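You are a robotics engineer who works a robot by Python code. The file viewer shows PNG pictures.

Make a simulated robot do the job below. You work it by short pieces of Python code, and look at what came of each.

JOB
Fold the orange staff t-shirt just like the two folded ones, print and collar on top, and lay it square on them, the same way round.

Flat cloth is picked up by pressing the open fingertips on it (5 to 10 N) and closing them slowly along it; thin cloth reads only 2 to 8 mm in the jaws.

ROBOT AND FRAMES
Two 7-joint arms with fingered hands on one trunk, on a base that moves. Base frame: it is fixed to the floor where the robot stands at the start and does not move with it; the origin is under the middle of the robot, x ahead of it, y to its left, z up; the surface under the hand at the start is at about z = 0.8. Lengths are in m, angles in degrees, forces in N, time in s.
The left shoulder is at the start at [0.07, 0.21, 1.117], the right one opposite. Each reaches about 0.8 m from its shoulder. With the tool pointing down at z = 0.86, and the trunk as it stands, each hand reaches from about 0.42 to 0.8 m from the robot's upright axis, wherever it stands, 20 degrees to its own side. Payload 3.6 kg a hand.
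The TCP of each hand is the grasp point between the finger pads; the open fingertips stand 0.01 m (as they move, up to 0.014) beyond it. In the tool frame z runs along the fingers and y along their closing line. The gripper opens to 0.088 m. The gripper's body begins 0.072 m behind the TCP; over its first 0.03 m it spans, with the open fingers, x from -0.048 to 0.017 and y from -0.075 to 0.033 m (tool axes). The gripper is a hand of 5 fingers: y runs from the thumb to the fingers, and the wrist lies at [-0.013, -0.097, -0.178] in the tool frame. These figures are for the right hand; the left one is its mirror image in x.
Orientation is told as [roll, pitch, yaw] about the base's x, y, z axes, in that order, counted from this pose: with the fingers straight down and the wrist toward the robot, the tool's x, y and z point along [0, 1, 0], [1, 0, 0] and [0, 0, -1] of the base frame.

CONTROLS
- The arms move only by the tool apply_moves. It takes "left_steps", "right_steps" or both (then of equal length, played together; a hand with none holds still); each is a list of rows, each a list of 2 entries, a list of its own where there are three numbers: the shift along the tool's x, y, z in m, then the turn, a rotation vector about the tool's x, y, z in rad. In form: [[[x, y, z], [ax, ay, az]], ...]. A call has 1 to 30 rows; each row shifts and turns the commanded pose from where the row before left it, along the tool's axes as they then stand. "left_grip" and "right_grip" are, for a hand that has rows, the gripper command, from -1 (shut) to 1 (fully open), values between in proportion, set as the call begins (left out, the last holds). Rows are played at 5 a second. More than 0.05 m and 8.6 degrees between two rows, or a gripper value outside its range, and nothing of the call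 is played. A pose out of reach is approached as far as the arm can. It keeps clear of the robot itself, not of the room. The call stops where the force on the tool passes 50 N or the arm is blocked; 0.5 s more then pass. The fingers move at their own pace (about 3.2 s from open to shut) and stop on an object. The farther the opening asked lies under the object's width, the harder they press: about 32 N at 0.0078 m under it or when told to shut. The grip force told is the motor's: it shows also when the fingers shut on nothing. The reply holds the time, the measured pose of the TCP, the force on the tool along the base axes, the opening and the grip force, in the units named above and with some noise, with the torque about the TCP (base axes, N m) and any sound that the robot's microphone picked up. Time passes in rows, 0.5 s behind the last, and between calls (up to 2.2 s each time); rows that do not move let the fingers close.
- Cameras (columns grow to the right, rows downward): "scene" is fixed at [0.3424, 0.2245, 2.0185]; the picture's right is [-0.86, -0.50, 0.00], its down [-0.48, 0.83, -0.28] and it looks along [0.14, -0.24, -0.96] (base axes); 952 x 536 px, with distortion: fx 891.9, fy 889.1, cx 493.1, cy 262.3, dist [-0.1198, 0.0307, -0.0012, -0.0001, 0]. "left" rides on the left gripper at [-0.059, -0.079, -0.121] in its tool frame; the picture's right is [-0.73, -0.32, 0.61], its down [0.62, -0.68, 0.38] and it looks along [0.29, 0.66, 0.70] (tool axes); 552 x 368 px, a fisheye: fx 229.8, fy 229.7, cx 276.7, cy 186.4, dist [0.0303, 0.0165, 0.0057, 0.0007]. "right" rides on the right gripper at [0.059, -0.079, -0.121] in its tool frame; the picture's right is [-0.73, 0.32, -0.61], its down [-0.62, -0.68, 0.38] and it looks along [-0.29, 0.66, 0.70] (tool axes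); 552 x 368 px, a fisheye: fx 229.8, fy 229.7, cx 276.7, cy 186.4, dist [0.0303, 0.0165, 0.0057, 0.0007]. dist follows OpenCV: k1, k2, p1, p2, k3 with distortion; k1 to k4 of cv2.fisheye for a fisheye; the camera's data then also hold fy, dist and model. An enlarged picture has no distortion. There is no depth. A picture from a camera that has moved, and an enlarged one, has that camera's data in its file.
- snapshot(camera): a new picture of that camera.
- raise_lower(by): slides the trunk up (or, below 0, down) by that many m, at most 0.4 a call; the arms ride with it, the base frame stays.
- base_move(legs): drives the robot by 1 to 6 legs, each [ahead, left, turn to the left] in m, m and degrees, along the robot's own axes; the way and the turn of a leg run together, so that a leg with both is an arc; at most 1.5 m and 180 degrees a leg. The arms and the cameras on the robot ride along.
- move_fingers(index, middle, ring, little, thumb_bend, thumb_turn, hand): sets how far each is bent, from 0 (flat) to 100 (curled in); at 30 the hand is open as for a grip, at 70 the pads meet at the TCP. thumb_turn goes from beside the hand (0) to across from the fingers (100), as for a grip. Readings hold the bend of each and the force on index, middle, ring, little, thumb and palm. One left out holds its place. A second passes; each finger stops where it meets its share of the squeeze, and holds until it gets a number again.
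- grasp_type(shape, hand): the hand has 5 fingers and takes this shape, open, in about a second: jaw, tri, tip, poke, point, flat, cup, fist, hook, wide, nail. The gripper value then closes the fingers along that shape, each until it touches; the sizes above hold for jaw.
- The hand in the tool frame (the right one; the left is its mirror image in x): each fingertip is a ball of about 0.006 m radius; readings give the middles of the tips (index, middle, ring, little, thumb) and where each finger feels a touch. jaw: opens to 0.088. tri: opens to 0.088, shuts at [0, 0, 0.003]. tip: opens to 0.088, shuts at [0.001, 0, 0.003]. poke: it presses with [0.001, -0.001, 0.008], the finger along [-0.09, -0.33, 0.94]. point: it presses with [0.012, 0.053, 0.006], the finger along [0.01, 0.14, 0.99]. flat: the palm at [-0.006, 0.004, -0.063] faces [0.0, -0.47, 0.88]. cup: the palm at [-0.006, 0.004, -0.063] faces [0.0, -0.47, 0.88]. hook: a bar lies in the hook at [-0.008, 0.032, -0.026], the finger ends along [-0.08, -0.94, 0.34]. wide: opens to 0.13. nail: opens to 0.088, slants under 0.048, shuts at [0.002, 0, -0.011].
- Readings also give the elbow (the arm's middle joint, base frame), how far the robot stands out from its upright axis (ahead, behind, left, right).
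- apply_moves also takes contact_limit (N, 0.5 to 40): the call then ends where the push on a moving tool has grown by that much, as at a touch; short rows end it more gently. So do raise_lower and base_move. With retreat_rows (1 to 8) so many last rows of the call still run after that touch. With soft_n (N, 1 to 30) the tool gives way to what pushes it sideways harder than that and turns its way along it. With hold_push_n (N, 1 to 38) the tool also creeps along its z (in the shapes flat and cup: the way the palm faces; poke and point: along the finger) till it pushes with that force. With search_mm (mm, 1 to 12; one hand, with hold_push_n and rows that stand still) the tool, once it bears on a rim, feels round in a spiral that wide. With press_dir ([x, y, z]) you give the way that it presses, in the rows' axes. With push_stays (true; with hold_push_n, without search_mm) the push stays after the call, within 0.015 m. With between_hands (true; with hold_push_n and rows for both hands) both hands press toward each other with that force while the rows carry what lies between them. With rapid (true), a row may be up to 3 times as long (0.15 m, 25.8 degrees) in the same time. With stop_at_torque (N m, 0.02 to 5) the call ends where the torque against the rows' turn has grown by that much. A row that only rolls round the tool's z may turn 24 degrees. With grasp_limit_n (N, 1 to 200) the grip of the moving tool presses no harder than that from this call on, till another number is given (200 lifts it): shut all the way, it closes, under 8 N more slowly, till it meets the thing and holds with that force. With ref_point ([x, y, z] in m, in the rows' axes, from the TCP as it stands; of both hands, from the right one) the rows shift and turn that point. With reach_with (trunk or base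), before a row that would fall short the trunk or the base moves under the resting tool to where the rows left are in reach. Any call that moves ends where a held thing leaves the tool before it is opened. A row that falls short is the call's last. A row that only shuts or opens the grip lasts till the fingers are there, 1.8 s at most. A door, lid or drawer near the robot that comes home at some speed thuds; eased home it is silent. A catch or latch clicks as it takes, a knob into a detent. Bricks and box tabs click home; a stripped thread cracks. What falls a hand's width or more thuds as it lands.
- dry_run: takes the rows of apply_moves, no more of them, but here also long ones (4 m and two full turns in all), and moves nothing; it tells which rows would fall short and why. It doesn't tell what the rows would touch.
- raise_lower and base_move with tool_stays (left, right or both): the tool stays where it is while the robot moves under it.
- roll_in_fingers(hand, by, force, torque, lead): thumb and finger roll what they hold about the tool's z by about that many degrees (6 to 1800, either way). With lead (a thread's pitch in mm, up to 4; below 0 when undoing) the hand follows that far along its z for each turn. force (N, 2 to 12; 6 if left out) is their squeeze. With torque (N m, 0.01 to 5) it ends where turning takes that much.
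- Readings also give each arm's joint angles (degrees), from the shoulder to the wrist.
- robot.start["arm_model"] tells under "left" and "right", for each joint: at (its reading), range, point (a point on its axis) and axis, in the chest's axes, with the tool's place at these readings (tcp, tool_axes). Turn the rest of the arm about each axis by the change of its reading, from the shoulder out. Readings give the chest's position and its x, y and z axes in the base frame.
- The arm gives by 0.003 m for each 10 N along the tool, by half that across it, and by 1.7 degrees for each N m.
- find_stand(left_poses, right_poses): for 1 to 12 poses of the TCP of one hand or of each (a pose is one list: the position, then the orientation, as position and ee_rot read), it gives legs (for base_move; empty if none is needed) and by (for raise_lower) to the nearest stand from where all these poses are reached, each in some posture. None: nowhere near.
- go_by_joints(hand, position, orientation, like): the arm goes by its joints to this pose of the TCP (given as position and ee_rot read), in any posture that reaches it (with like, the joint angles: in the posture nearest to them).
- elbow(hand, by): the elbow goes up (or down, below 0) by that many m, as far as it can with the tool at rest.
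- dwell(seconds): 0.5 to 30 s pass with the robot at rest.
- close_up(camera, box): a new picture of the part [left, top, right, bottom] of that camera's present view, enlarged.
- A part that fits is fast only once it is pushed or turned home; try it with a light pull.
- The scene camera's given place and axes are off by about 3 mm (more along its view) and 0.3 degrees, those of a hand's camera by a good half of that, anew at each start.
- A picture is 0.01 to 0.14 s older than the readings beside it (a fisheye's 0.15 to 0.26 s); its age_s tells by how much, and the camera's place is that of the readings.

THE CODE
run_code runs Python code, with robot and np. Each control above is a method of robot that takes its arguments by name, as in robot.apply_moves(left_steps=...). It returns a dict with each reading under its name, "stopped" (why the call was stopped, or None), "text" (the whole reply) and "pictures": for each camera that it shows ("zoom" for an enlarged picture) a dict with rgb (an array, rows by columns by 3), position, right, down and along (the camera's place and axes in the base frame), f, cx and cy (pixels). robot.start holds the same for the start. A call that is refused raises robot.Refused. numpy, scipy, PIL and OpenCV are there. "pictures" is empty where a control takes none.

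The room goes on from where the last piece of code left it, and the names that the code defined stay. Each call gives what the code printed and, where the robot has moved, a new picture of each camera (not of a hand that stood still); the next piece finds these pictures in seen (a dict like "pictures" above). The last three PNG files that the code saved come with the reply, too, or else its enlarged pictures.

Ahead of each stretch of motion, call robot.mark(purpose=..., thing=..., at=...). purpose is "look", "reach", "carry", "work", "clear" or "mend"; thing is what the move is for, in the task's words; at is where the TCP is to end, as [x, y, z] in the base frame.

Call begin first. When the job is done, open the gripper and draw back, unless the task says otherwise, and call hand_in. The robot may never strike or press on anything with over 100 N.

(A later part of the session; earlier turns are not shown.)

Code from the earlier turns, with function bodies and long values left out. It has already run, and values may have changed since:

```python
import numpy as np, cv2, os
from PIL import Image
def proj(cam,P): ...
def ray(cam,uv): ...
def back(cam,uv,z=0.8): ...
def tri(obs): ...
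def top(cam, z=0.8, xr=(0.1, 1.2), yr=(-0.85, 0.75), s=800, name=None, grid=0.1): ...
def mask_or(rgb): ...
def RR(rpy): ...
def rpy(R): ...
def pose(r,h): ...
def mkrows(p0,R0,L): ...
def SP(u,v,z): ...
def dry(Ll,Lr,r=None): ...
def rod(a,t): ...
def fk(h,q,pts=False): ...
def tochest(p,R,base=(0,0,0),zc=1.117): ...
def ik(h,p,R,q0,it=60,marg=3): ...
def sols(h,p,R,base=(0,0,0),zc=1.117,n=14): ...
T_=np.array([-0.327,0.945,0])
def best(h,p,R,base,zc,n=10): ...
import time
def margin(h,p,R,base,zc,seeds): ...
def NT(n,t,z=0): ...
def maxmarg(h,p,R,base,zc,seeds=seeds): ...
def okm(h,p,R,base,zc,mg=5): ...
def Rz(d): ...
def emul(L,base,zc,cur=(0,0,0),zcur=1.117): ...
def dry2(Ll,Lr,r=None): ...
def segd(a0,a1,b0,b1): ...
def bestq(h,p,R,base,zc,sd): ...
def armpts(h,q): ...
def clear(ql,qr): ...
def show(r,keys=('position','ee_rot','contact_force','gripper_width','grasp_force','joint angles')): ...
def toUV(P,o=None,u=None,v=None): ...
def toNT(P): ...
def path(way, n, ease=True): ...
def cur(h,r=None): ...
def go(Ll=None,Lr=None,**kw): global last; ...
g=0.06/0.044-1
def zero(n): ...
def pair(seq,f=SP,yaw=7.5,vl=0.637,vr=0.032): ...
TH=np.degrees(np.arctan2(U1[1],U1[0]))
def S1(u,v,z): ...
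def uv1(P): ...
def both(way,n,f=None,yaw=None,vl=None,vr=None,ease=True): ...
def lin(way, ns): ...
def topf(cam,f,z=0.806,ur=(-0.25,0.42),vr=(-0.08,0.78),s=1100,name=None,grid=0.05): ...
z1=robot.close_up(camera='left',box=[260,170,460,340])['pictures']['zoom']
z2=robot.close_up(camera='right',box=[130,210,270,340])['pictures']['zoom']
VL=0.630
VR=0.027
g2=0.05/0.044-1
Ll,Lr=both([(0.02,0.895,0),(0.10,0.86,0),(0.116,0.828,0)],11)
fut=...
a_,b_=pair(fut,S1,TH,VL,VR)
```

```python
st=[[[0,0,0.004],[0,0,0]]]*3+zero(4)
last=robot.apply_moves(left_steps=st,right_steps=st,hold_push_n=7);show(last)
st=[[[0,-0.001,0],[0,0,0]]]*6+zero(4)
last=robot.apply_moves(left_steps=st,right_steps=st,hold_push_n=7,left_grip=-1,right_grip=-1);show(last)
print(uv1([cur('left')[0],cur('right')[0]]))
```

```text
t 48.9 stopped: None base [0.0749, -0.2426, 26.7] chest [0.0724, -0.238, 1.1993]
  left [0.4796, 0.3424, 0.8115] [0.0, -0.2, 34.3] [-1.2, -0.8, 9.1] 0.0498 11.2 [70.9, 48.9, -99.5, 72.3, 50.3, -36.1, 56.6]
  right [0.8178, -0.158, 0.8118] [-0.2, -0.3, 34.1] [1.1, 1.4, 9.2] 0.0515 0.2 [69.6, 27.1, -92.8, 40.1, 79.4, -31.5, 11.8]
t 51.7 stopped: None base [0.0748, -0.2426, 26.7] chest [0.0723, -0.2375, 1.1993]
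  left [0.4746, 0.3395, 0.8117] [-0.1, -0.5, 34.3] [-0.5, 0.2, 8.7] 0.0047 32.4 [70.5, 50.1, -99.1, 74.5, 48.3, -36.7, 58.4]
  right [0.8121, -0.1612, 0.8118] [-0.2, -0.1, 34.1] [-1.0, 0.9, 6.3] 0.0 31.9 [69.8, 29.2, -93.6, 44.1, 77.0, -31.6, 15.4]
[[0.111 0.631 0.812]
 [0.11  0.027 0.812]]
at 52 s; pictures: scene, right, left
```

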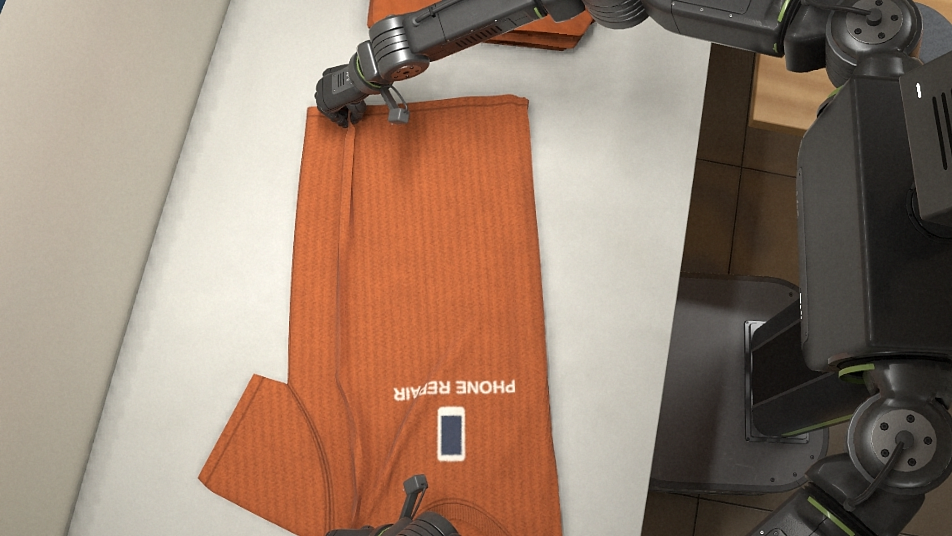

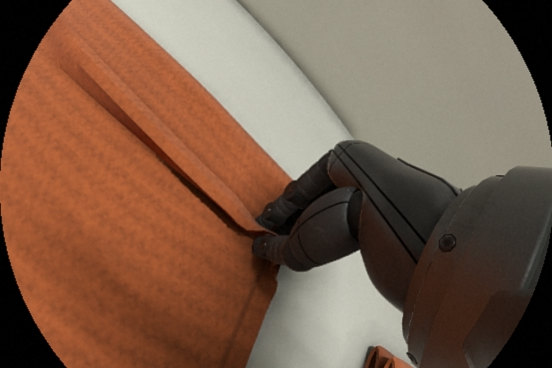

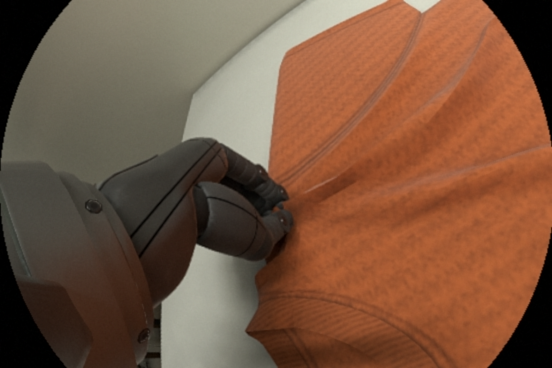

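```python
for h in ('left','right'): print(last[h+'_bend'],last[h+'_fingertips'],last[h+'_finger forces'])
topf(seen['scene'],S1,name='a.png')
z1=robot.close_up(camera='left',box=[220,150,360,290])['pictures']['zoom'];Image.fromarray(z1['rgb']).save('b.png')
z2=robot.close_up(camera='right',box=[200,170,340,310])['pictures']['zoom'];Image.fromarray(z2['rgb']).save('c.png')
```

```text
[64.0, 67.0, 71.0, 71.0, 70.0, 100.0] [[-0.0072, 0.0114, 0.0034], [0.0046, 0.008, 0.0029], [0.0228, 0.0043, 0.0002], [0.036, 0.0042, -0.0098], [-0.004, 0.0029, -0.0032]] [0.1, 0.1, 0.0, 0.0, 0.0, 0.1]
[71.0, 71.0, 72.0, 72.0, 66.0, 100.0] [[0.0056, 0.0005, 0.0029], [-0.0089, 0.0012, 0.0024], [-0.0226, -0.0025, 0.0002], [-0.0345, 0.0003, -0.0101], [0.0001, -0.0115, 0.0025]] [0.0, 0.0, 0.0, 0.1, 0.0, 0.0]
at 52 s; pictures: a.png, b.png, c.png
```

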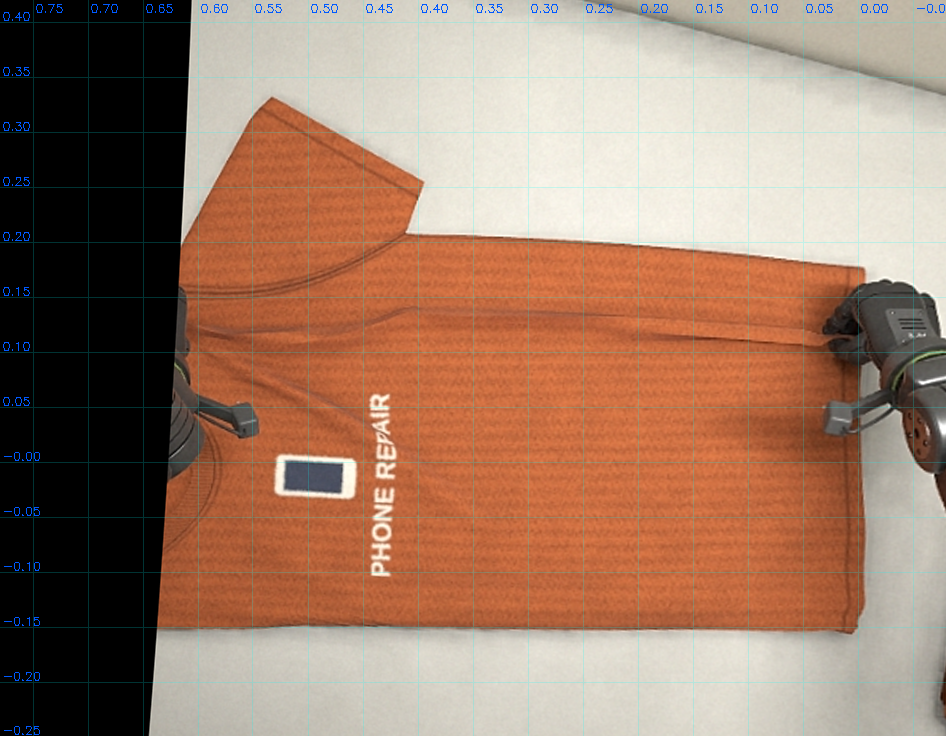

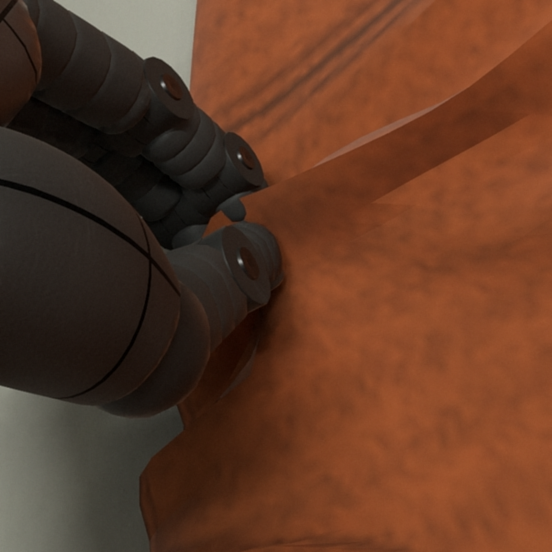

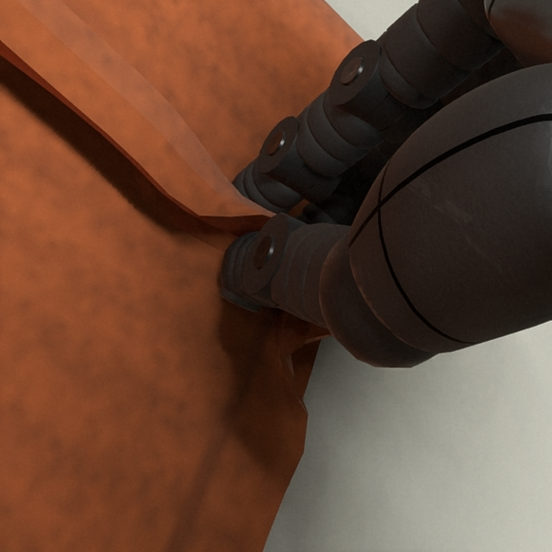

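```python
robot.mark(purpose='work',thing='orange t-shirt, fold the far side behind',at=S1(-0.115,VR,1.048).tolist())
VL=0.632;VR=0.026
Ll,Lr=both([(0.102,0.84,0),(0.078,0.895,0)],7)
go(Ll,Lr)
```

```text
t 54.3 stopped: None base [0.0748, -0.2426, 26.7] chest [0.0747, -0.2367, 1.1993]
  left [0.4472, 0.321, 0.8913] [0.0, 0.6, 33.8] [-0.1, -0.8, -1.3] 0.0046 32.2 [77.4, 60.7, -96.0, 93.2, 51.3, -48.8, 56.8]
  right [0.7865, -0.1802, 0.8919] [-0.2, -0.1, 34.1] [-0.6, 1.5, -0.1] 0.0 32.1 [77.7, 43.7, -93.7, 71.2, 66.2, -41.8, 31.3]
at 54 s; pictures: scene, right, left
```

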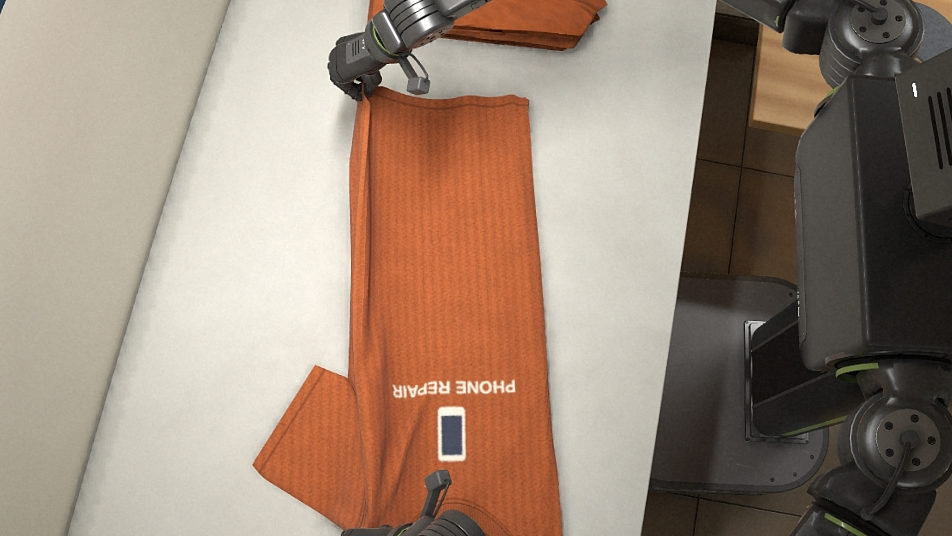

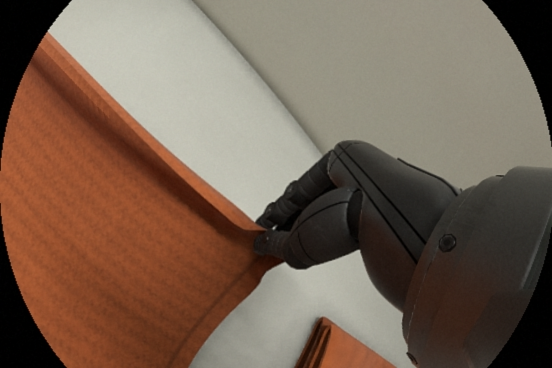

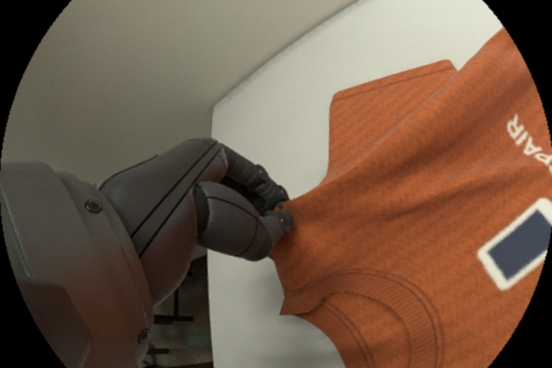

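```python
VL=0.633;VR=0.025
Ll,Lr=both([(0.048,0.95,0),(-0.01,1.008,0),(-0.07,1.04,0),(-0.115,1.052,0)],14)
print(dry2(Ll,Lr))
go(Ll,Lr)
```

```text
every row is in reach
t 58.1 stopped: None base [0.0748, -0.2426, 26.7] chest [0.0728, -0.238, 1.2003]
  left [0.2862, 0.2126, 1.0518] [0.1, -0.1, 34.3] [-0.6, -0.1, 0.1] 0.0044 32.6 [91.6, 91.0, -84.2, 142.8, 63.4, -76.1, 62.5]
  right [0.6271, -0.2897, 1.0525] [0.2, 0.1, 34.0] [-0.2, 0.7, -0.7] 0.0 32.4 [92.6, 79.5, -86.6, 124.8, 70.0, -65.8, 42.3]
at 58 s; pictures: scene, right, left
```

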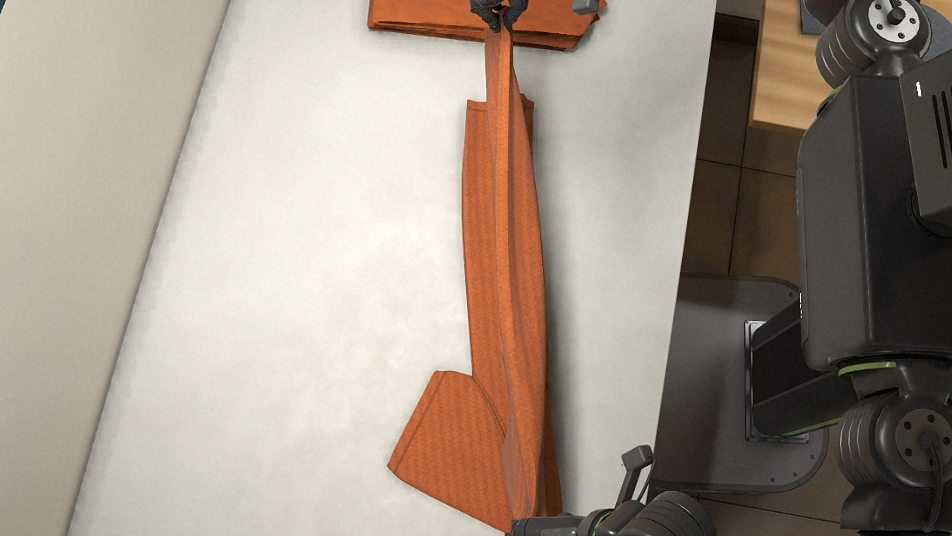

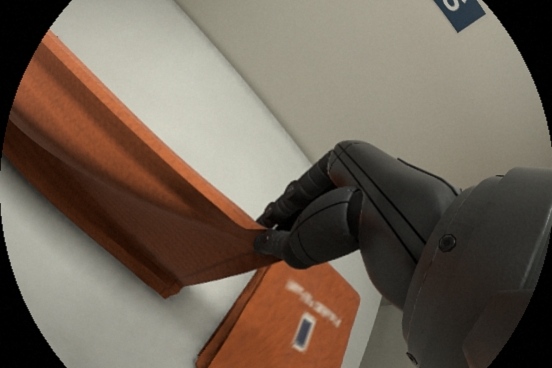

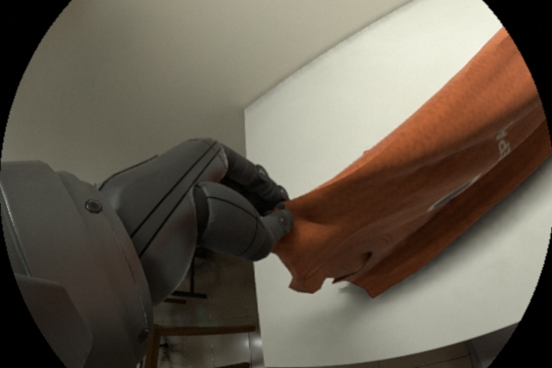

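```python
z1=robot.close_up(camera='scene',box=[370,340,610,536])['pictures']['zoom']
z2=robot.close_up(camera='left',box=[270,130,470,320])['pictures']['zoom']
z3=robot.close_up(camera='scene',box=[400,10,620,200])['pictures']['zoom']
print(uv1(back(seen['scene'],[(388,467),(436,372),(472,375),(462,220),(467,100),(534,102),(563,510)],0.804)))
```

```text
[[ 0.073  0.533  0.804]
 [ 0.002  0.408  0.804]
 [-0.047  0.415  0.804]
 [-0.046  0.19   0.804]
 [-0.064 -0.001  0.804]
 [-0.165  0.009  0.804]
 [-0.156  0.605  0.804]]
at 60 s; pictures: 079_zoom.png, 080_zoom.png, 081_zoom.png
```

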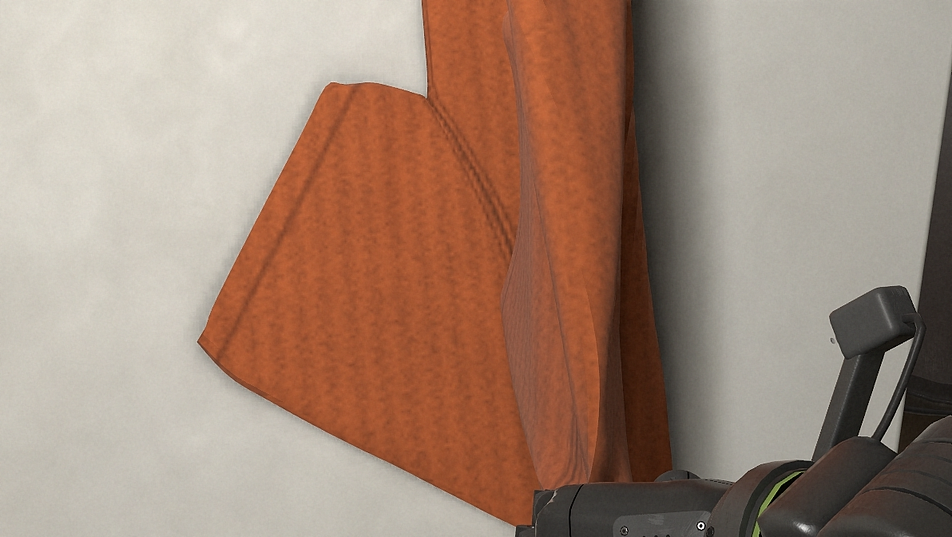

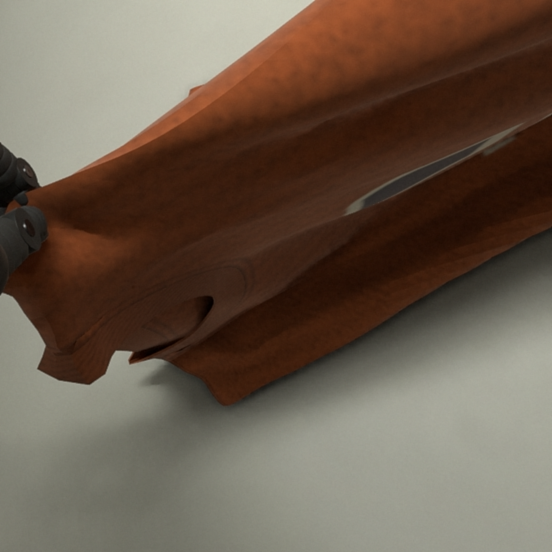

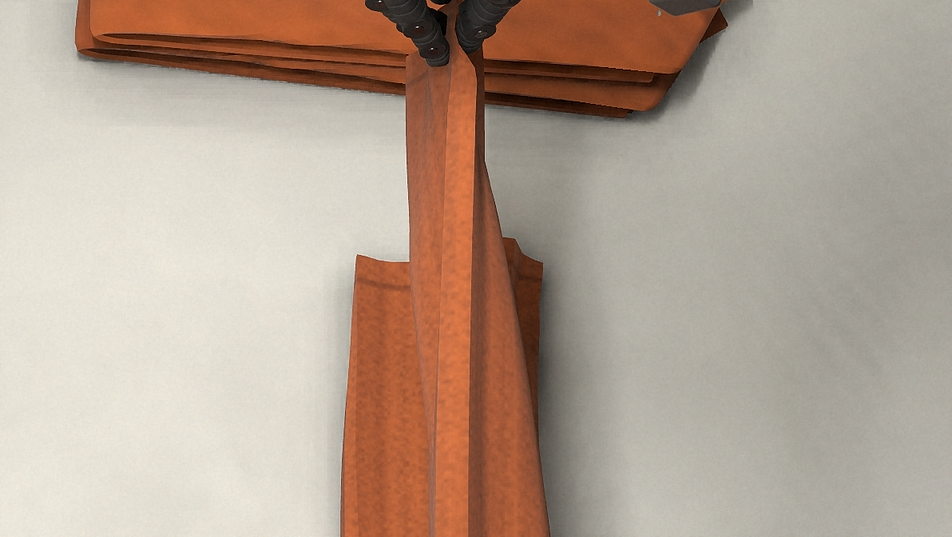

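```python
robot.mark(purpose='work',thing='orange t-shirt, fold the far side behind',at=S1(0.118,VR,0.824).tolist())
Ll=path([cur('left'),(S1(0.0,VL,0.94),[0,4,TH]),(S1(0.112,VL-0.001,0.826),[0,8,TH])],22)
Lr=path([cur('right'),(S1(0.003,VR,0.94),[0,2,TH]),(S1(0.118,VR+0.001,0.824),[0,3,TH])],22)
print(dry2(Ll,Lr))
go(Ll,Lr)
```

```text
every row is in reach
t 65.3 stopped: None base [0.0748, -0.2426, 26.7] chest [0.0748, -0.2365, 1.2]
  left [0.4749, 0.3417, 0.8268] [-0.2, 7.8, 33.8] [-1.7, -0.4, 0.2] 0.0036 32.4 [74.0, 48.1, -98.7, 69.5, 65.8, -42.9, 42.7]
  right [0.8195, -0.1577, 0.824] [-0.1, 3.0, 34.4] [-1.3, 0.8, -0.1] 0.0 31.6 [71.0, 26.1, -90.9, 38.1, 81.8, -36.9, 7.8]
at 65 s; pictures: scene, right, left
```

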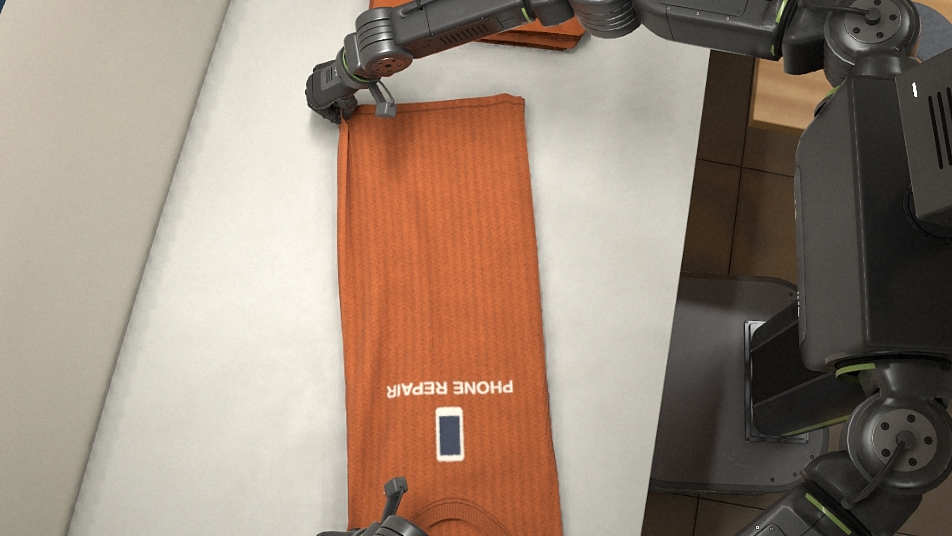

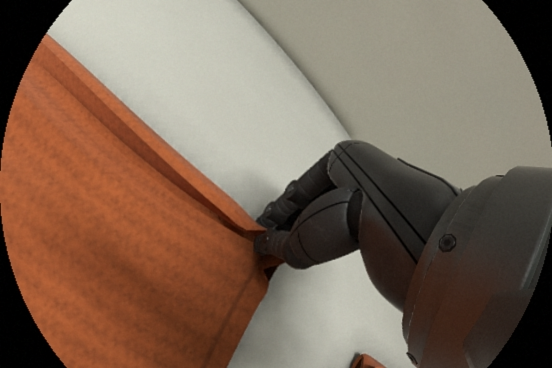

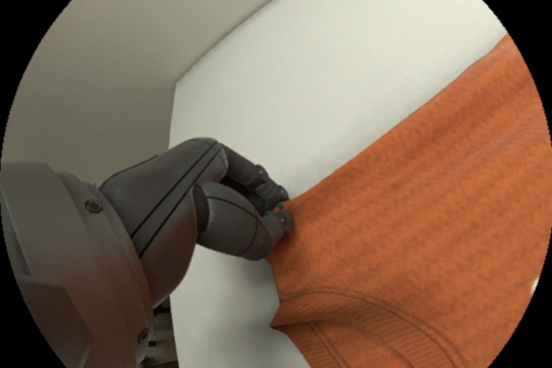

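```python
robot.mark(purpose='clear',thing='orange t-shirt',at=S1(0.10,VR,0.92).tolist())
def lin1(h,way,ns):
    p,e=cur(h);L=[]
    for (q,e2),n in zip(way,ns):
        q=np.array(q,float);e2=np.array(e2,float)
        L+=[(p+(q-p)*(i+1)/n,RR(e+(e2-e)*(i+1)/n)) for i in range(n)];p,e=q,e2
    return L
ns=[2,7,2,3,3]
Ll=lin1('left',[(S1(0.112,VL-.001,0.825),[0,8,TH]),(S1(0.134,VL,0.830),[0,2,TH]),(S1(0.138,VL,0.85),[0,0,TH]),(S1(0.125,VL,0.89),[0,0,TH]),(S1(0.09,VL-0.01,0.93),[0,0,TH])],ns)
Lr=lin1('right',[(S1(0.118,VR+.001,0.824),[0,3,TH]),(S1(0.140,VR,0.829),[0,-4,TH]),(S1(0.144,VR,0.85),[0,-5,TH]),(S1(0.125,VR,0.89),[0,-3,TH]),(S1(0.09,VR+0.01,0.93),[0,0,TH])],ns)
print(dry2(Ll,Lr))
go(Ll,Lr,left_grip=g,right_grip=g)
topf(seen['scene'],S1,z=0.81,ur=(-0.25,0.25),name='a.png')
```

```text
every row is in reach
t 69.4 stopped: None base [0.0748, -0.2426, 26.7] chest [0.0748, -0.2366, 1.2001]
  left [0.4622, 0.3207, 0.9293] [0.0, 0.2, 34.4] [-0.1, 0.6, -0.1] 0.0593 0.1 [82.7, 59.6, -96.4, 93.3, 54.9, -52.6, 55.5]
  right [0.7898, -0.1666, 0.9301] [-0.1, 0.0, 33.9] [0.0, -0.1, -0.8] 0.0593 0.1 [83.5, 42.5, -96.3, 71.5, 69.9, -44.9, 31.5]
at 69 s; pictures: scene, right, left, a.png
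```

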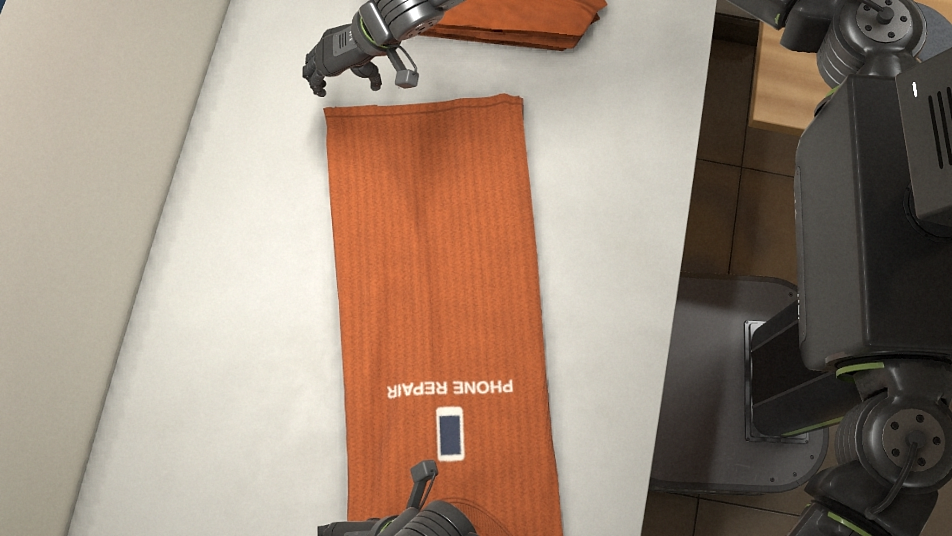

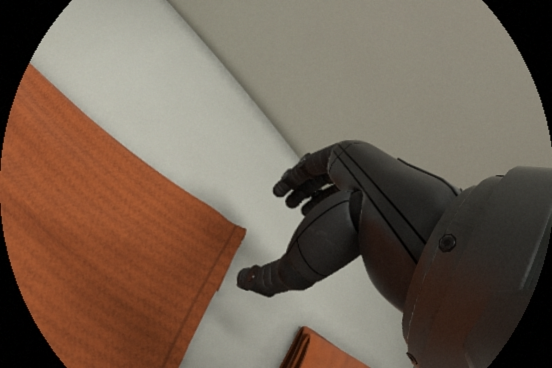

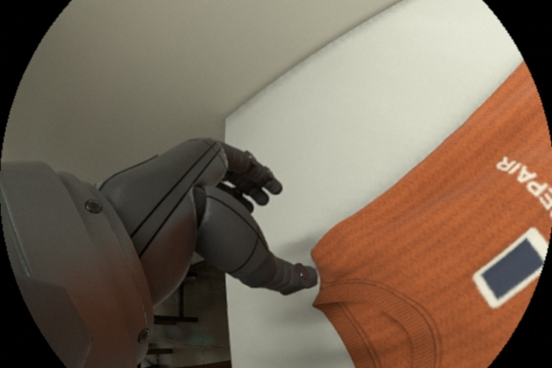

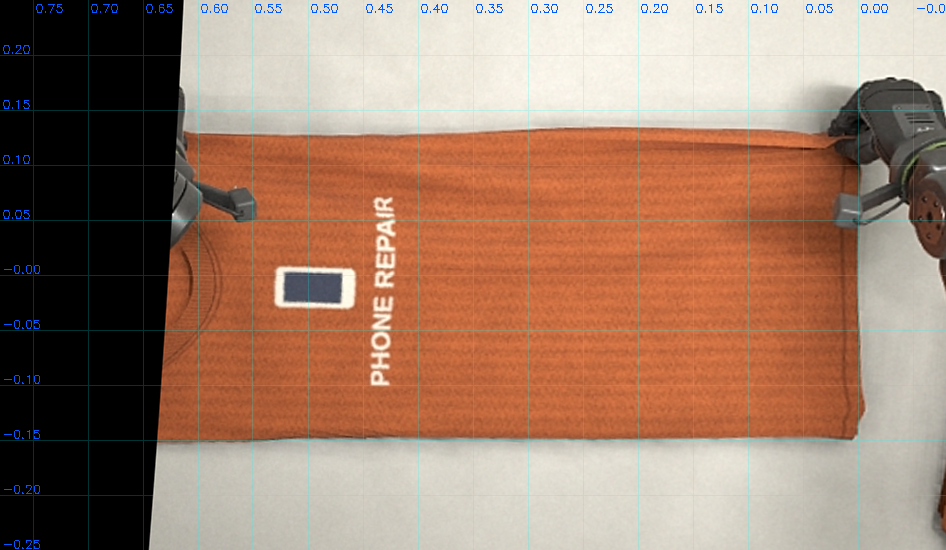

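```python
topf(seen['scene'],S1,z=0.81,ur=(-0.25,0.25),name='a.png')
topf(seen['left'],S1,z=0.81,ur=(-0.25,0.25),vr=(0.3,0.8),name='b.png')
def edges(cam,z=0.81,vs=np.arange(0.02,0.62,0.05)):
    m=mask_or(cam['rgb'])
    for v in vs:
        us=np.arange(-0.25,0.25,0.001);uv=proj(cam,np.array([S1(u,v,z) for u in us])).round().astype(int)
        ok=(uv[:,0]>=0)&(uv[:,0]<m.shape[1])&(uv[:,1]>=0)&(uv[:,1]<m.shape[0])
        k=np.zeros(len(us),bool);k[ok]=m[uv[ok,1],uv[ok,0]]>0
        if k.any(): print('%.2f: %.3f %.3f w %.3f'%(v,us[k].min(),us[k].max(),np.ptp(us[k])))
edges(seen['scene'])
z3=robot.close_up(camera='scene',box=[310,60,540,190])['pictures']['zoom'];Image.fromarray(z3['rgb']).save('c.png')
```

```text
0.02: -0.146 0.148 w 0.294
0.07: -0.143 0.147 w 0.290
0.12: -0.145 0.144 w 0.289
0.17: -0.146 0.142 w 0.288
0.22: -0.148 0.138 w 0.286
0.27: -0.148 0.135 w 0.283
0.32: -0.147 0.132 w 0.279
0.37: -0.147 0.130 w 0.277
0.42: -0.147 0.127 w 0.274
0.47: -0.147 0.127 w 0.274
0.52: -0.148 0.126 w 0.274
0.57: -0.151 0.127 w 0.278
at 69 s; pictures: a.png, b.png, c.png
```

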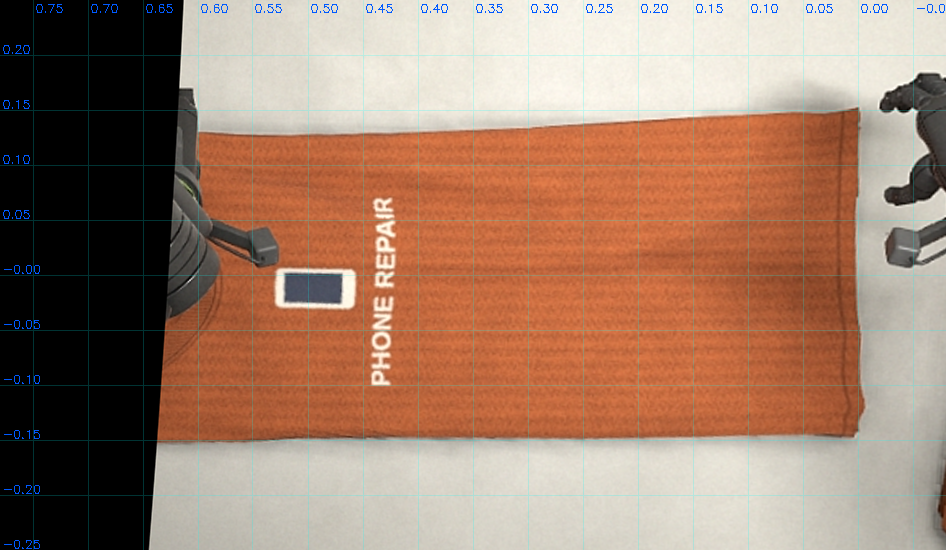

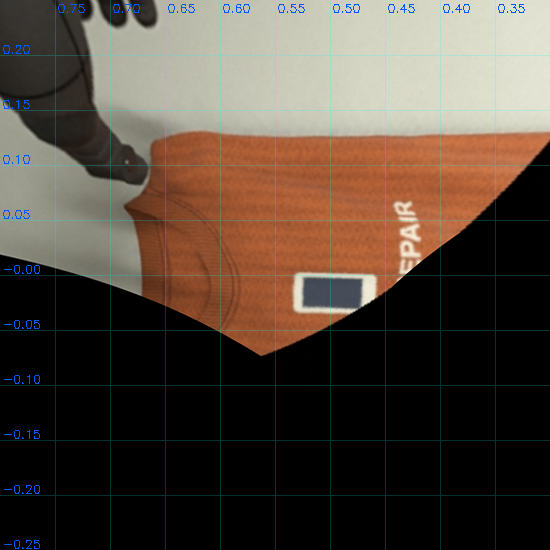

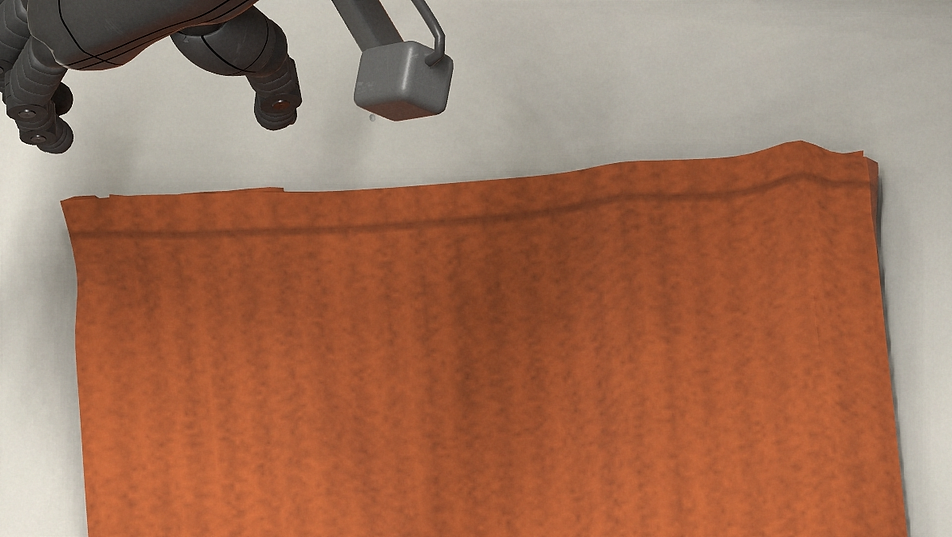

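```python
VM=0.332;UL=0.104;UR=-0.119
print(toNT([S1(UL,VM,0.81),S1(UR,VM,0.81)]))
sL=[[80,35,-116,74,97,-21,-8],[100,50,-100,90,100,-50,0]];sR=[[94,-8,-136,93,71,-75,153],[100,20,-120,100,60,-60,120]]
res=[];t0=time.time()
for n in (0.0,-0.05,-0.10):
  for t in (-0.1,-0.03,0.04,0.11):
    for hd in (10,0,-10,-20):
        b=NT(n,t);b=(b[0],b[1],hd);zc=1.2
        ql,ml=bestq('left',S1(UL,VM,0.812),RR([0,0,TH-90]),b,zc,sL[:1])
        if ql is None: continue
        qr,mr=bestq('right',S1(UR,VM,0.812),RR([0,0,TH-90]),b,zc,sR[:1])
        if qr is None: continue
        up=[]
        for z in (1.0,1.19):
            mm=[]
            for p_ in (-20,0,20):
                q1,m1=bestq('left',S1(UL,VM,z),RR([0,p_,TH-90]),b,zc,[ql]);q2,m2=bestq('right',S1(UR,VM,z),RR([0,p_,TH-90]),b,zc,[qr]);mm.append((m1,m2))
            up.append(mm)
        res.append((min(ml,mr),n,t,hd,round(float(clear(ql,qr)),3),up))
res.sort(key=lambda r:-r[0])
for r in res[:24]: print(r)
print(time.time()-t0)
```

```text
[[ 0.63  -0.125  0.81 ]
 [ 0.415 -0.183  0.81 ]]
(9, 0.0, 0.11, -10, 0.223, [[(20, 3), (20, 9), (16, 16)], [(20, 6), (20, 6), (-1, 6)]])
(9, 0.0, 0.11, -20, 0.223, [[(20, 0), (20, 12), (20, 16)], [(20, 6), (20, 9), (3, 6)]])
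(6, 0.0, -0.03, 0, 0.221, [[(20, -1), (20, 9), (20, 16)], [(20, 0), (20, 6), (0, 6)]])
(6, 0.0, 0.04, 0, 0.217, [[(20, 3), (20, 9), (16, 12)], [(20, 3), (20, 6), (-1, 6)]])
(6, 0.0, 0.04, -10, 0.223, [[(20, 0), (20, 12), (20, 16)], [(20, 3), (20, 9), (3, 9)]])
(6, -0.05, 0.04, -10, 0.202, [[(20, -1), (20, 9), (-1, 16)], [(20, 0), (16, 6), (-1, 3)]])
(6, -0.05, 0.11, -20, 0.216, [[(20, 0), (20, 9), (-1, 12)], [(20, 0), (20, 3), (-1, 0)]])
(3, 0.0, -0.1, 10, 0.197, [[(20, -1), (20, 9), (20, 16)], [(20, -1), (16, 3), (-1, 6)]])
(3, 0.0, -0.03, 10, 0.193, [[(20, 3), (20, 9), (-1, 12)], [(20, 0), (16, 3), (-1, 6)]])
(3, 0.0, -0.03, -10, 0.223, [[(20, -1), (20, 3), (20, 16)], [(20, -1), (20, 3), (6, 9)]])
(3, 0.0, 0.04, -20, 0.223, [[(20, -1), (20, 6), (20, 12)], [(20, 0), (20, 6), (6, 6)]])
(0, 0.0, -0.1, 0, 0.217, [[(20, -1), (20, 3), (20, 16)], [(20, -1), (20, 0), (3, 6)]])
(0, -0.05, -0.1, 0, 0.179, [[(20, -1), (20, 0), (16, 12)], [(20, -1), (12, -1), (-1, 3)]])
(0, -0.05, -0.03, -10, 0.207, [[(20, -1), (20, 3), (16, 12)], [(20, -1), (16, 0), (-1, 3)]])
(0, -0.05, 0.04, -20, 0.223, [[(20, -1), (20, 0), (20, 9)], [(20, -1), (20, 0), (-1, 0)]])
1.7890081405639648
at 69 s; pictures: none, as the robot has not moved
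```

```python
def curbase(r=None):
    r=r or last;return tuple(r['robot x, y, heading'])
YM=TH-90
for n,t,hd in [(0.01,0.05,-8),(0.01,0.08,-12),(0.01,0.0,-4)]:
    b=NT(n,t);b=(b[0],b[1],hd)
    seq=[(0.92,0),(0.83,0),(0.812,0),(0.9,3),(1.0,6),(1.1,6),(1.19,4)]
    Ll=[(S1(UL,VM,z),RR([0,p_,YM])) for z,p_ in seq];Lr=[(S1(UR,VM,z),RR([0,p_,YM])) for z,p_ in seq]
    print(np.round(b,3),dry2(emul(Ll,b,1.2,curbase(),1.2),emul(Lr,b,1.2,curbase(),1.2)))
```

```text
[-7.0e-03  5.1e-02 -8.0e+00] every row is in reach
[ -0.017   0.079 -12.   ] every row is in reach
[ 9.e-03  3.e-03 -4.e+00] every row is in reach
at 69 s; pictures: scene
```

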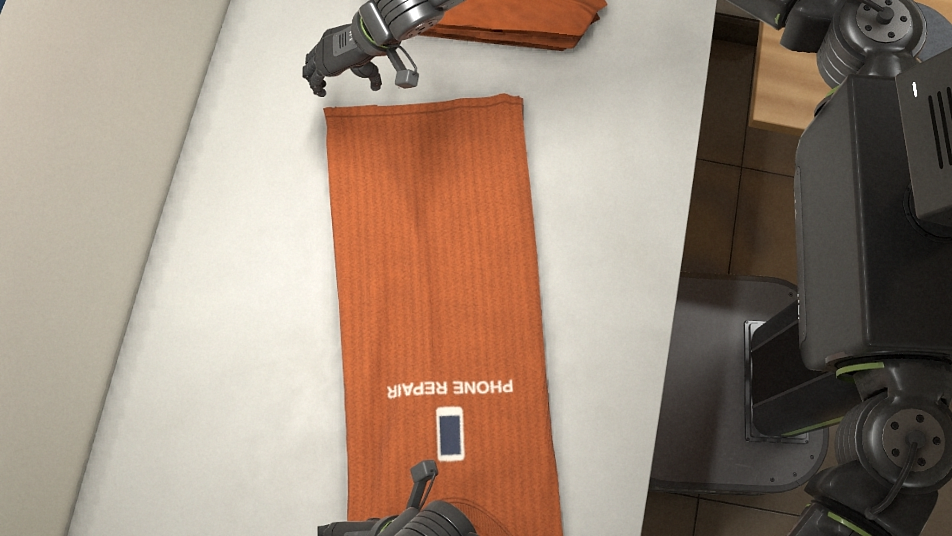

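```python
def leg(to,fr=None):
    fr=fr or curbase();d=(Rz(fr[2]).T@np.array([to[0]-fr[0],to[1]-fr[1],0]))[:2];th=np.radians(to[2]-fr[2])
    if abs(th)>1e-4:
        s=np.sin(th)/th;c=(1-np.cos(th))/th;d=np.linalg.solve([[s,-c],[c,s]],d)
    return [float(d[0]),float(d[1]),float(to[2]-fr[2])]
robot.mark(purpose='reach',thing='orange t-shirt, middle crease',at=S1(UR,VM,0.812).tolist())
last=robot.base_move(legs=[leg((0.0,0.03,-6))]);show(last)
Ll=path([cur('left'),(S1(UL,VM,0.90),[0,0,YM])],14)
Lr=path([cur('right'),(S1(UR,VM,0.90),[0,0,YM])],14)
d=dry2(Ll,Lr);print(d)
if d.startswith('every'): go(Ll,Lr)
```

```text
t 71.9 stopped: None base [0.0032, 0.0293, -6.4] chest [0.0028, 0.0292, 1.2001]
  left [0.6306, 0.287, 0.9292] [0.0, 0.2, 1.5] [-1.3, 0.9, -0.2] 0.0593 0.0 [82.7, 59.6, -96.4, 93.3, 54.9, -52.6, 55.5]
  right [0.6413, -0.2995, 0.9305] [-0.1, 0.1, 1.1] [-0.1, 0.5, 0.2] 0.0593 0.1 [83.5, 42.4, -96.2, 71.4, 70.0, -45.0, 31.4]
every row is in reach
t 75.8 stopped: None base [0.0032, 0.0293, -6.4] chest [0.0029, 0.0294, 1.2007]
  left [0.6363, 0.0878, 0.9003] [-0.1, 0.1, -55.8] [-1.1, 0.5, 0.3] 0.0593 0.1 [78.5, 35.4, -93.5, 73.2, 93.5, -41.6, -16.0]
  right [0.452, -0.0374, 0.8993] [-0.3, -0.2, -56.0] [0.2, 0.4, -0.4] 0.0593 0.0 [105.6, -2.4, -129.1, 101.3, 79.7, -81.2, 153.1]
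at 76 s; pictures: scene, right, left
```

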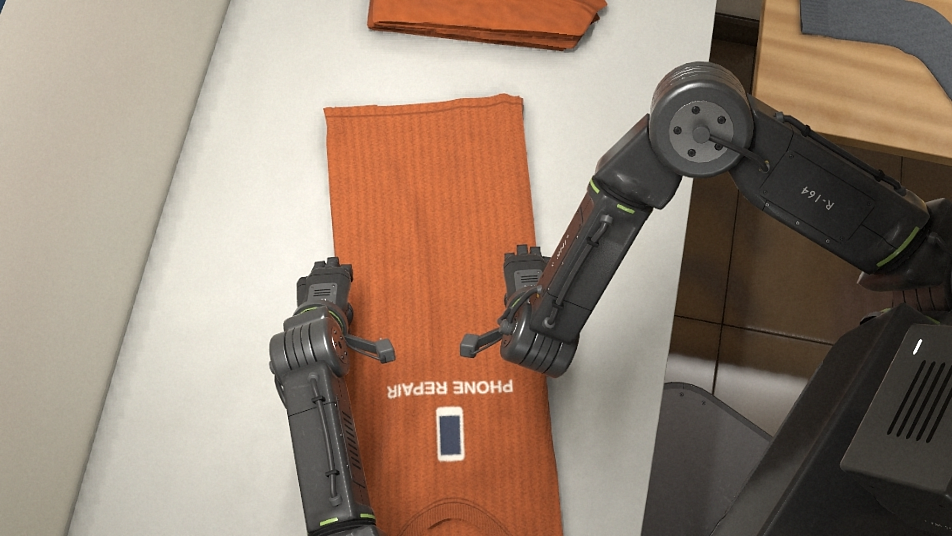

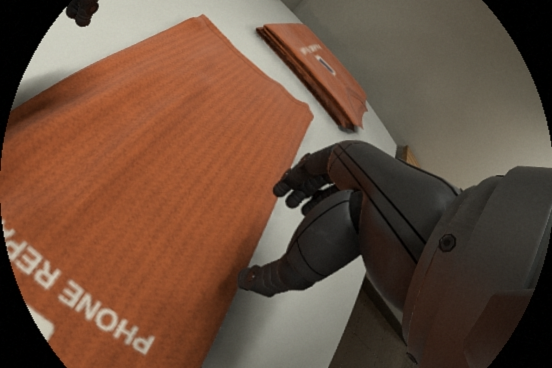

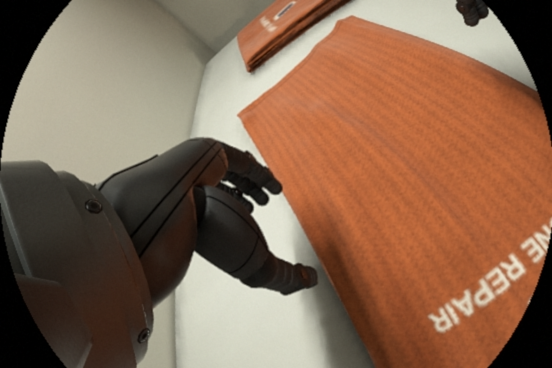

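```python
P3=dict(seen)
zb1=robot.close_up(camera='right',box=[375,120,445,190])['pictures']['zoom']
zb2=robot.close_up(camera='scene',box=[700,0,952,170])['pictures']['zoom']
zb3=robot.close_up(camera='right',box=[245,10,385,150])['pictures']['zoom']
print(uv1(back(seen['right'],[(203,15),(312,115),(203,365)],0.81)),uv1(back(seen['left'],[(238,116),(352,16),(372,365)],0.81)),uv1(back(seen['scene'],[(324,108),(522,97)],0.81)))
```

```text
[[ 0.149 -0.011  0.81 ]
 [-0.152 -0.004  0.81 ]
 [-0.157  0.433  0.81 ]] [[ 0.145 -0.008  0.81 ]
 [-0.162 -0.002  0.81 ]
 [ 0.125  0.442  0.81 ]] [[ 0.15  -0.     0.81 ]
 [-0.147  0.002  0.81 ]]
at 76 s; pictures: 097_zoom.png, 098_zoom.png, 099_zoom.png
```

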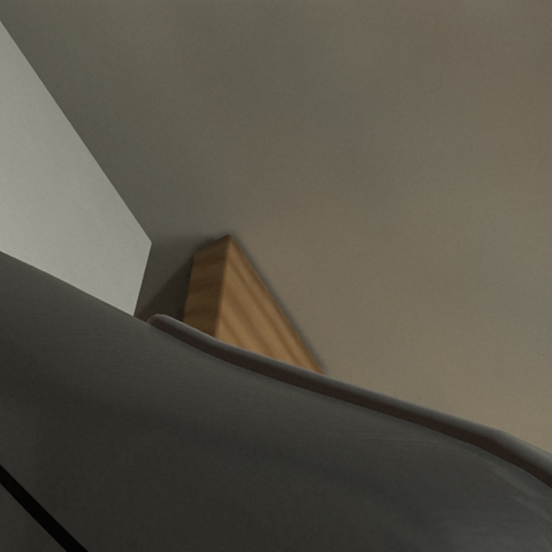

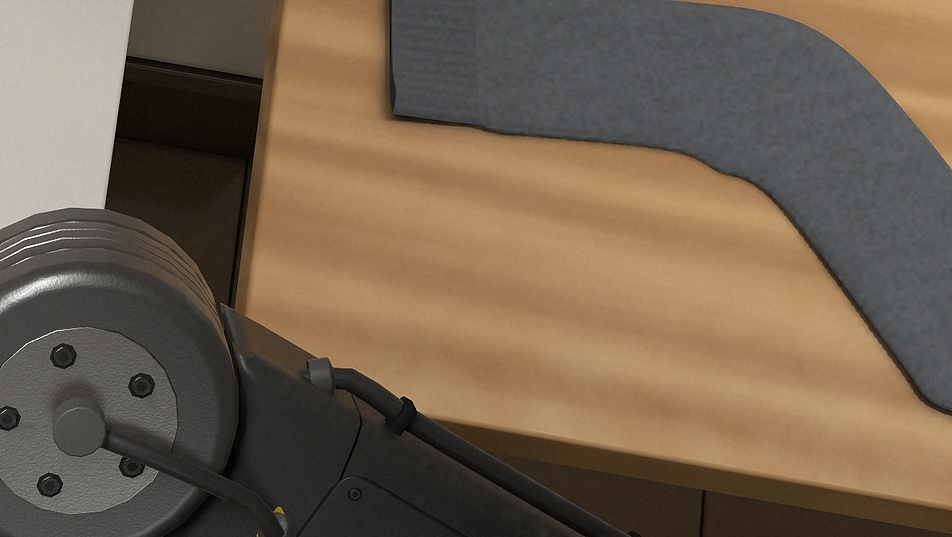

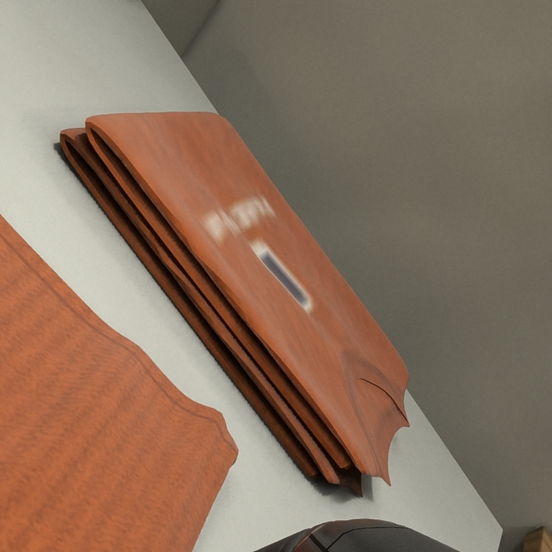

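```python
D=ray(zb1,[(230,236),(217,335),(325,372),(151,241)]);c=zb1['position']
for i in range(4):
    for t in (-1.0,-1.1,-1.2,-1.235):
        s=(t-c@T_)/(D[i]@T_);print(i,toNT(c+s*D[i]).tolist(),end=' ')
    print()
for z in (0.5,0.55,0.6,0.65,0.7,0.75): print(z,toNT(back(zb2,[(283,0),(246,316),(900,487)],z)).tolist(),toNT(back(zb1,[(230,236),(217,335)],z)).tolist())
print('table corner',toNT(back(zb1,[(151,241)],0.8)))
```

```text
0 [[0.17, -1.0, 0.839]] 0 [[0.139, -1.1, 0.819]] 0 [[0.108, -1.2, 0.799]] 0 [[0.097, -1.235, 0.792]] 
1 [[0.111, -1.0, 0.801]] 1 [[0.074, -1.1, 0.777]] 1 [[0.036, -1.2, 0.752]] 1 [[0.023, -1.235, 0.744]] 
2 [[0.057, -1.0, 0.841]] 2 [[0.014, -1.1, 0.821]] 2 [[-0.03, -1.2, 0.801]] 2 [[-0.045, -1.235, 0.794]] 
3 [[0.191, -1.0, 0.8]] 3 [[0.162, -1.1, 0.776]] 3 [[0.134, -1.2, 0.752]] 3 [[0.124, -1.235, 0.743]] 
0.5 [[0.058, -0.985, 0.5], [0.056, -0.753, 0.5], [-0.354, -0.715, 0.5]] [[-0.36, -2.704, 0.5], [-0.356, -2.245, 0.5]]
0.55 [[0.069, -0.949, 0.55], [0.068, -0.725, 0.55], [-0.329, -0.688, 0.55]] [[-0.282, -2.452, 0.55], [-0.278, -2.038, 0.55]]
0.6 [[0.08, -0.914, 0.6], [0.079, -0.697, 0.6], [-0.304, -0.661, 0.6]] [[-0.204, -2.201, 0.6], [-0.2, -1.831, 0.6]]
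0.65 [[0.092, -0.878, 0.65], [0.09, -0.668, 0.65], [-0.28, -0.634, 0.65]] [[-0.126, -1.95, 0.65], [-0.123, -1.624, 0.65]]
0.7 [[0.103, -0.842, 0.7], [0.101, -0.64, 0.7], [-0.255, -0.607, 0.7]] [[-0.047, -1.699, 0.7], [-0.045, -1.417, 0.7]]
0.75 [[0.114, -0.806, 0.75], [0.112, -0.612, 0.75], [-0.23, -0.581, 0.75]] [[0.031, -1.448, 0.75], [0.033, -1.21, 0.75]]
table corner [[ 0.191 -1.     0.8  ]]
at 76 s; pictures: none, as the robot has not moved
```

```python
VM=0.330;UL=0.102;UR=-0.121
Ll=path([cur('left'),(S1(UL,VM,0.836),[0,0,YM])],5)
Lr=path([cur('right'),(S1(UR,VM,0.836),[0,0,YM])],5)
d=dry2(Ll+[(S1(UL,VM,0.811),RR([0,0,YM]))],Lr+[(S1(UR,VM,0.811),RR([0,0,YM]))]);print(d)
if d.startswith('every'):
    go(Ll,Lr)
    st=[[[0,0,0.004],[0,0,0]]]*4+zero(5)
    last=robot.apply_moves(left_steps=st,right_steps=st,hold_push_n=8);show(last)
    print(uv1([cur('left')[0],cur('right')[0]]))
```

```text
every row is in reach
t 77.3 stopped: None base [0.0032, 0.0293, -6.4] chest [0.0029, 0.0294, 1.2008]
  left [0.6361, 0.0857, 0.8353] [-0.1, 0.1, -55.8] [-1.1, 0.0, -0.7] 0.0593 0.1 [71.2, 31.5, -92.8, 65.6, 93.7, -36.5, -21.9]
  right [0.4516, -0.0395, 0.8364] [0.2, 0.2, -56.0] [0.2, 0.6, 0.8] 0.0593 0.0 [94.7, -2.3, -130.7, 95.9, 70.8, -81.1, 154.8]
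t 79.8 stopped: None base [0.0032, 0.0293, -6.4] chest [0.0006, 0.0292, 1.2009]
  left [0.6357, 0.0845, 0.8119] [0.0, -0.1, -55.8] [-0.9, -0.3, 8.0] 0.0602 9.1 [67.9, 29.4, -91.3, 61.2, 94.8, -35.2, -25.9]
  right [0.4516, -0.0399, 0.813] [0.3, -0.2, -56.0] [-0.1, 0.1, 8.3] 0.0597 0.0 [91.1, -3.3, -132.1, 92.5, 68.6, -80.3, 155.0]
[[ 0.102  0.329  0.812]
 [-0.121  0.33   0.813]]
at 80 s; pictures: scene, right, left
```

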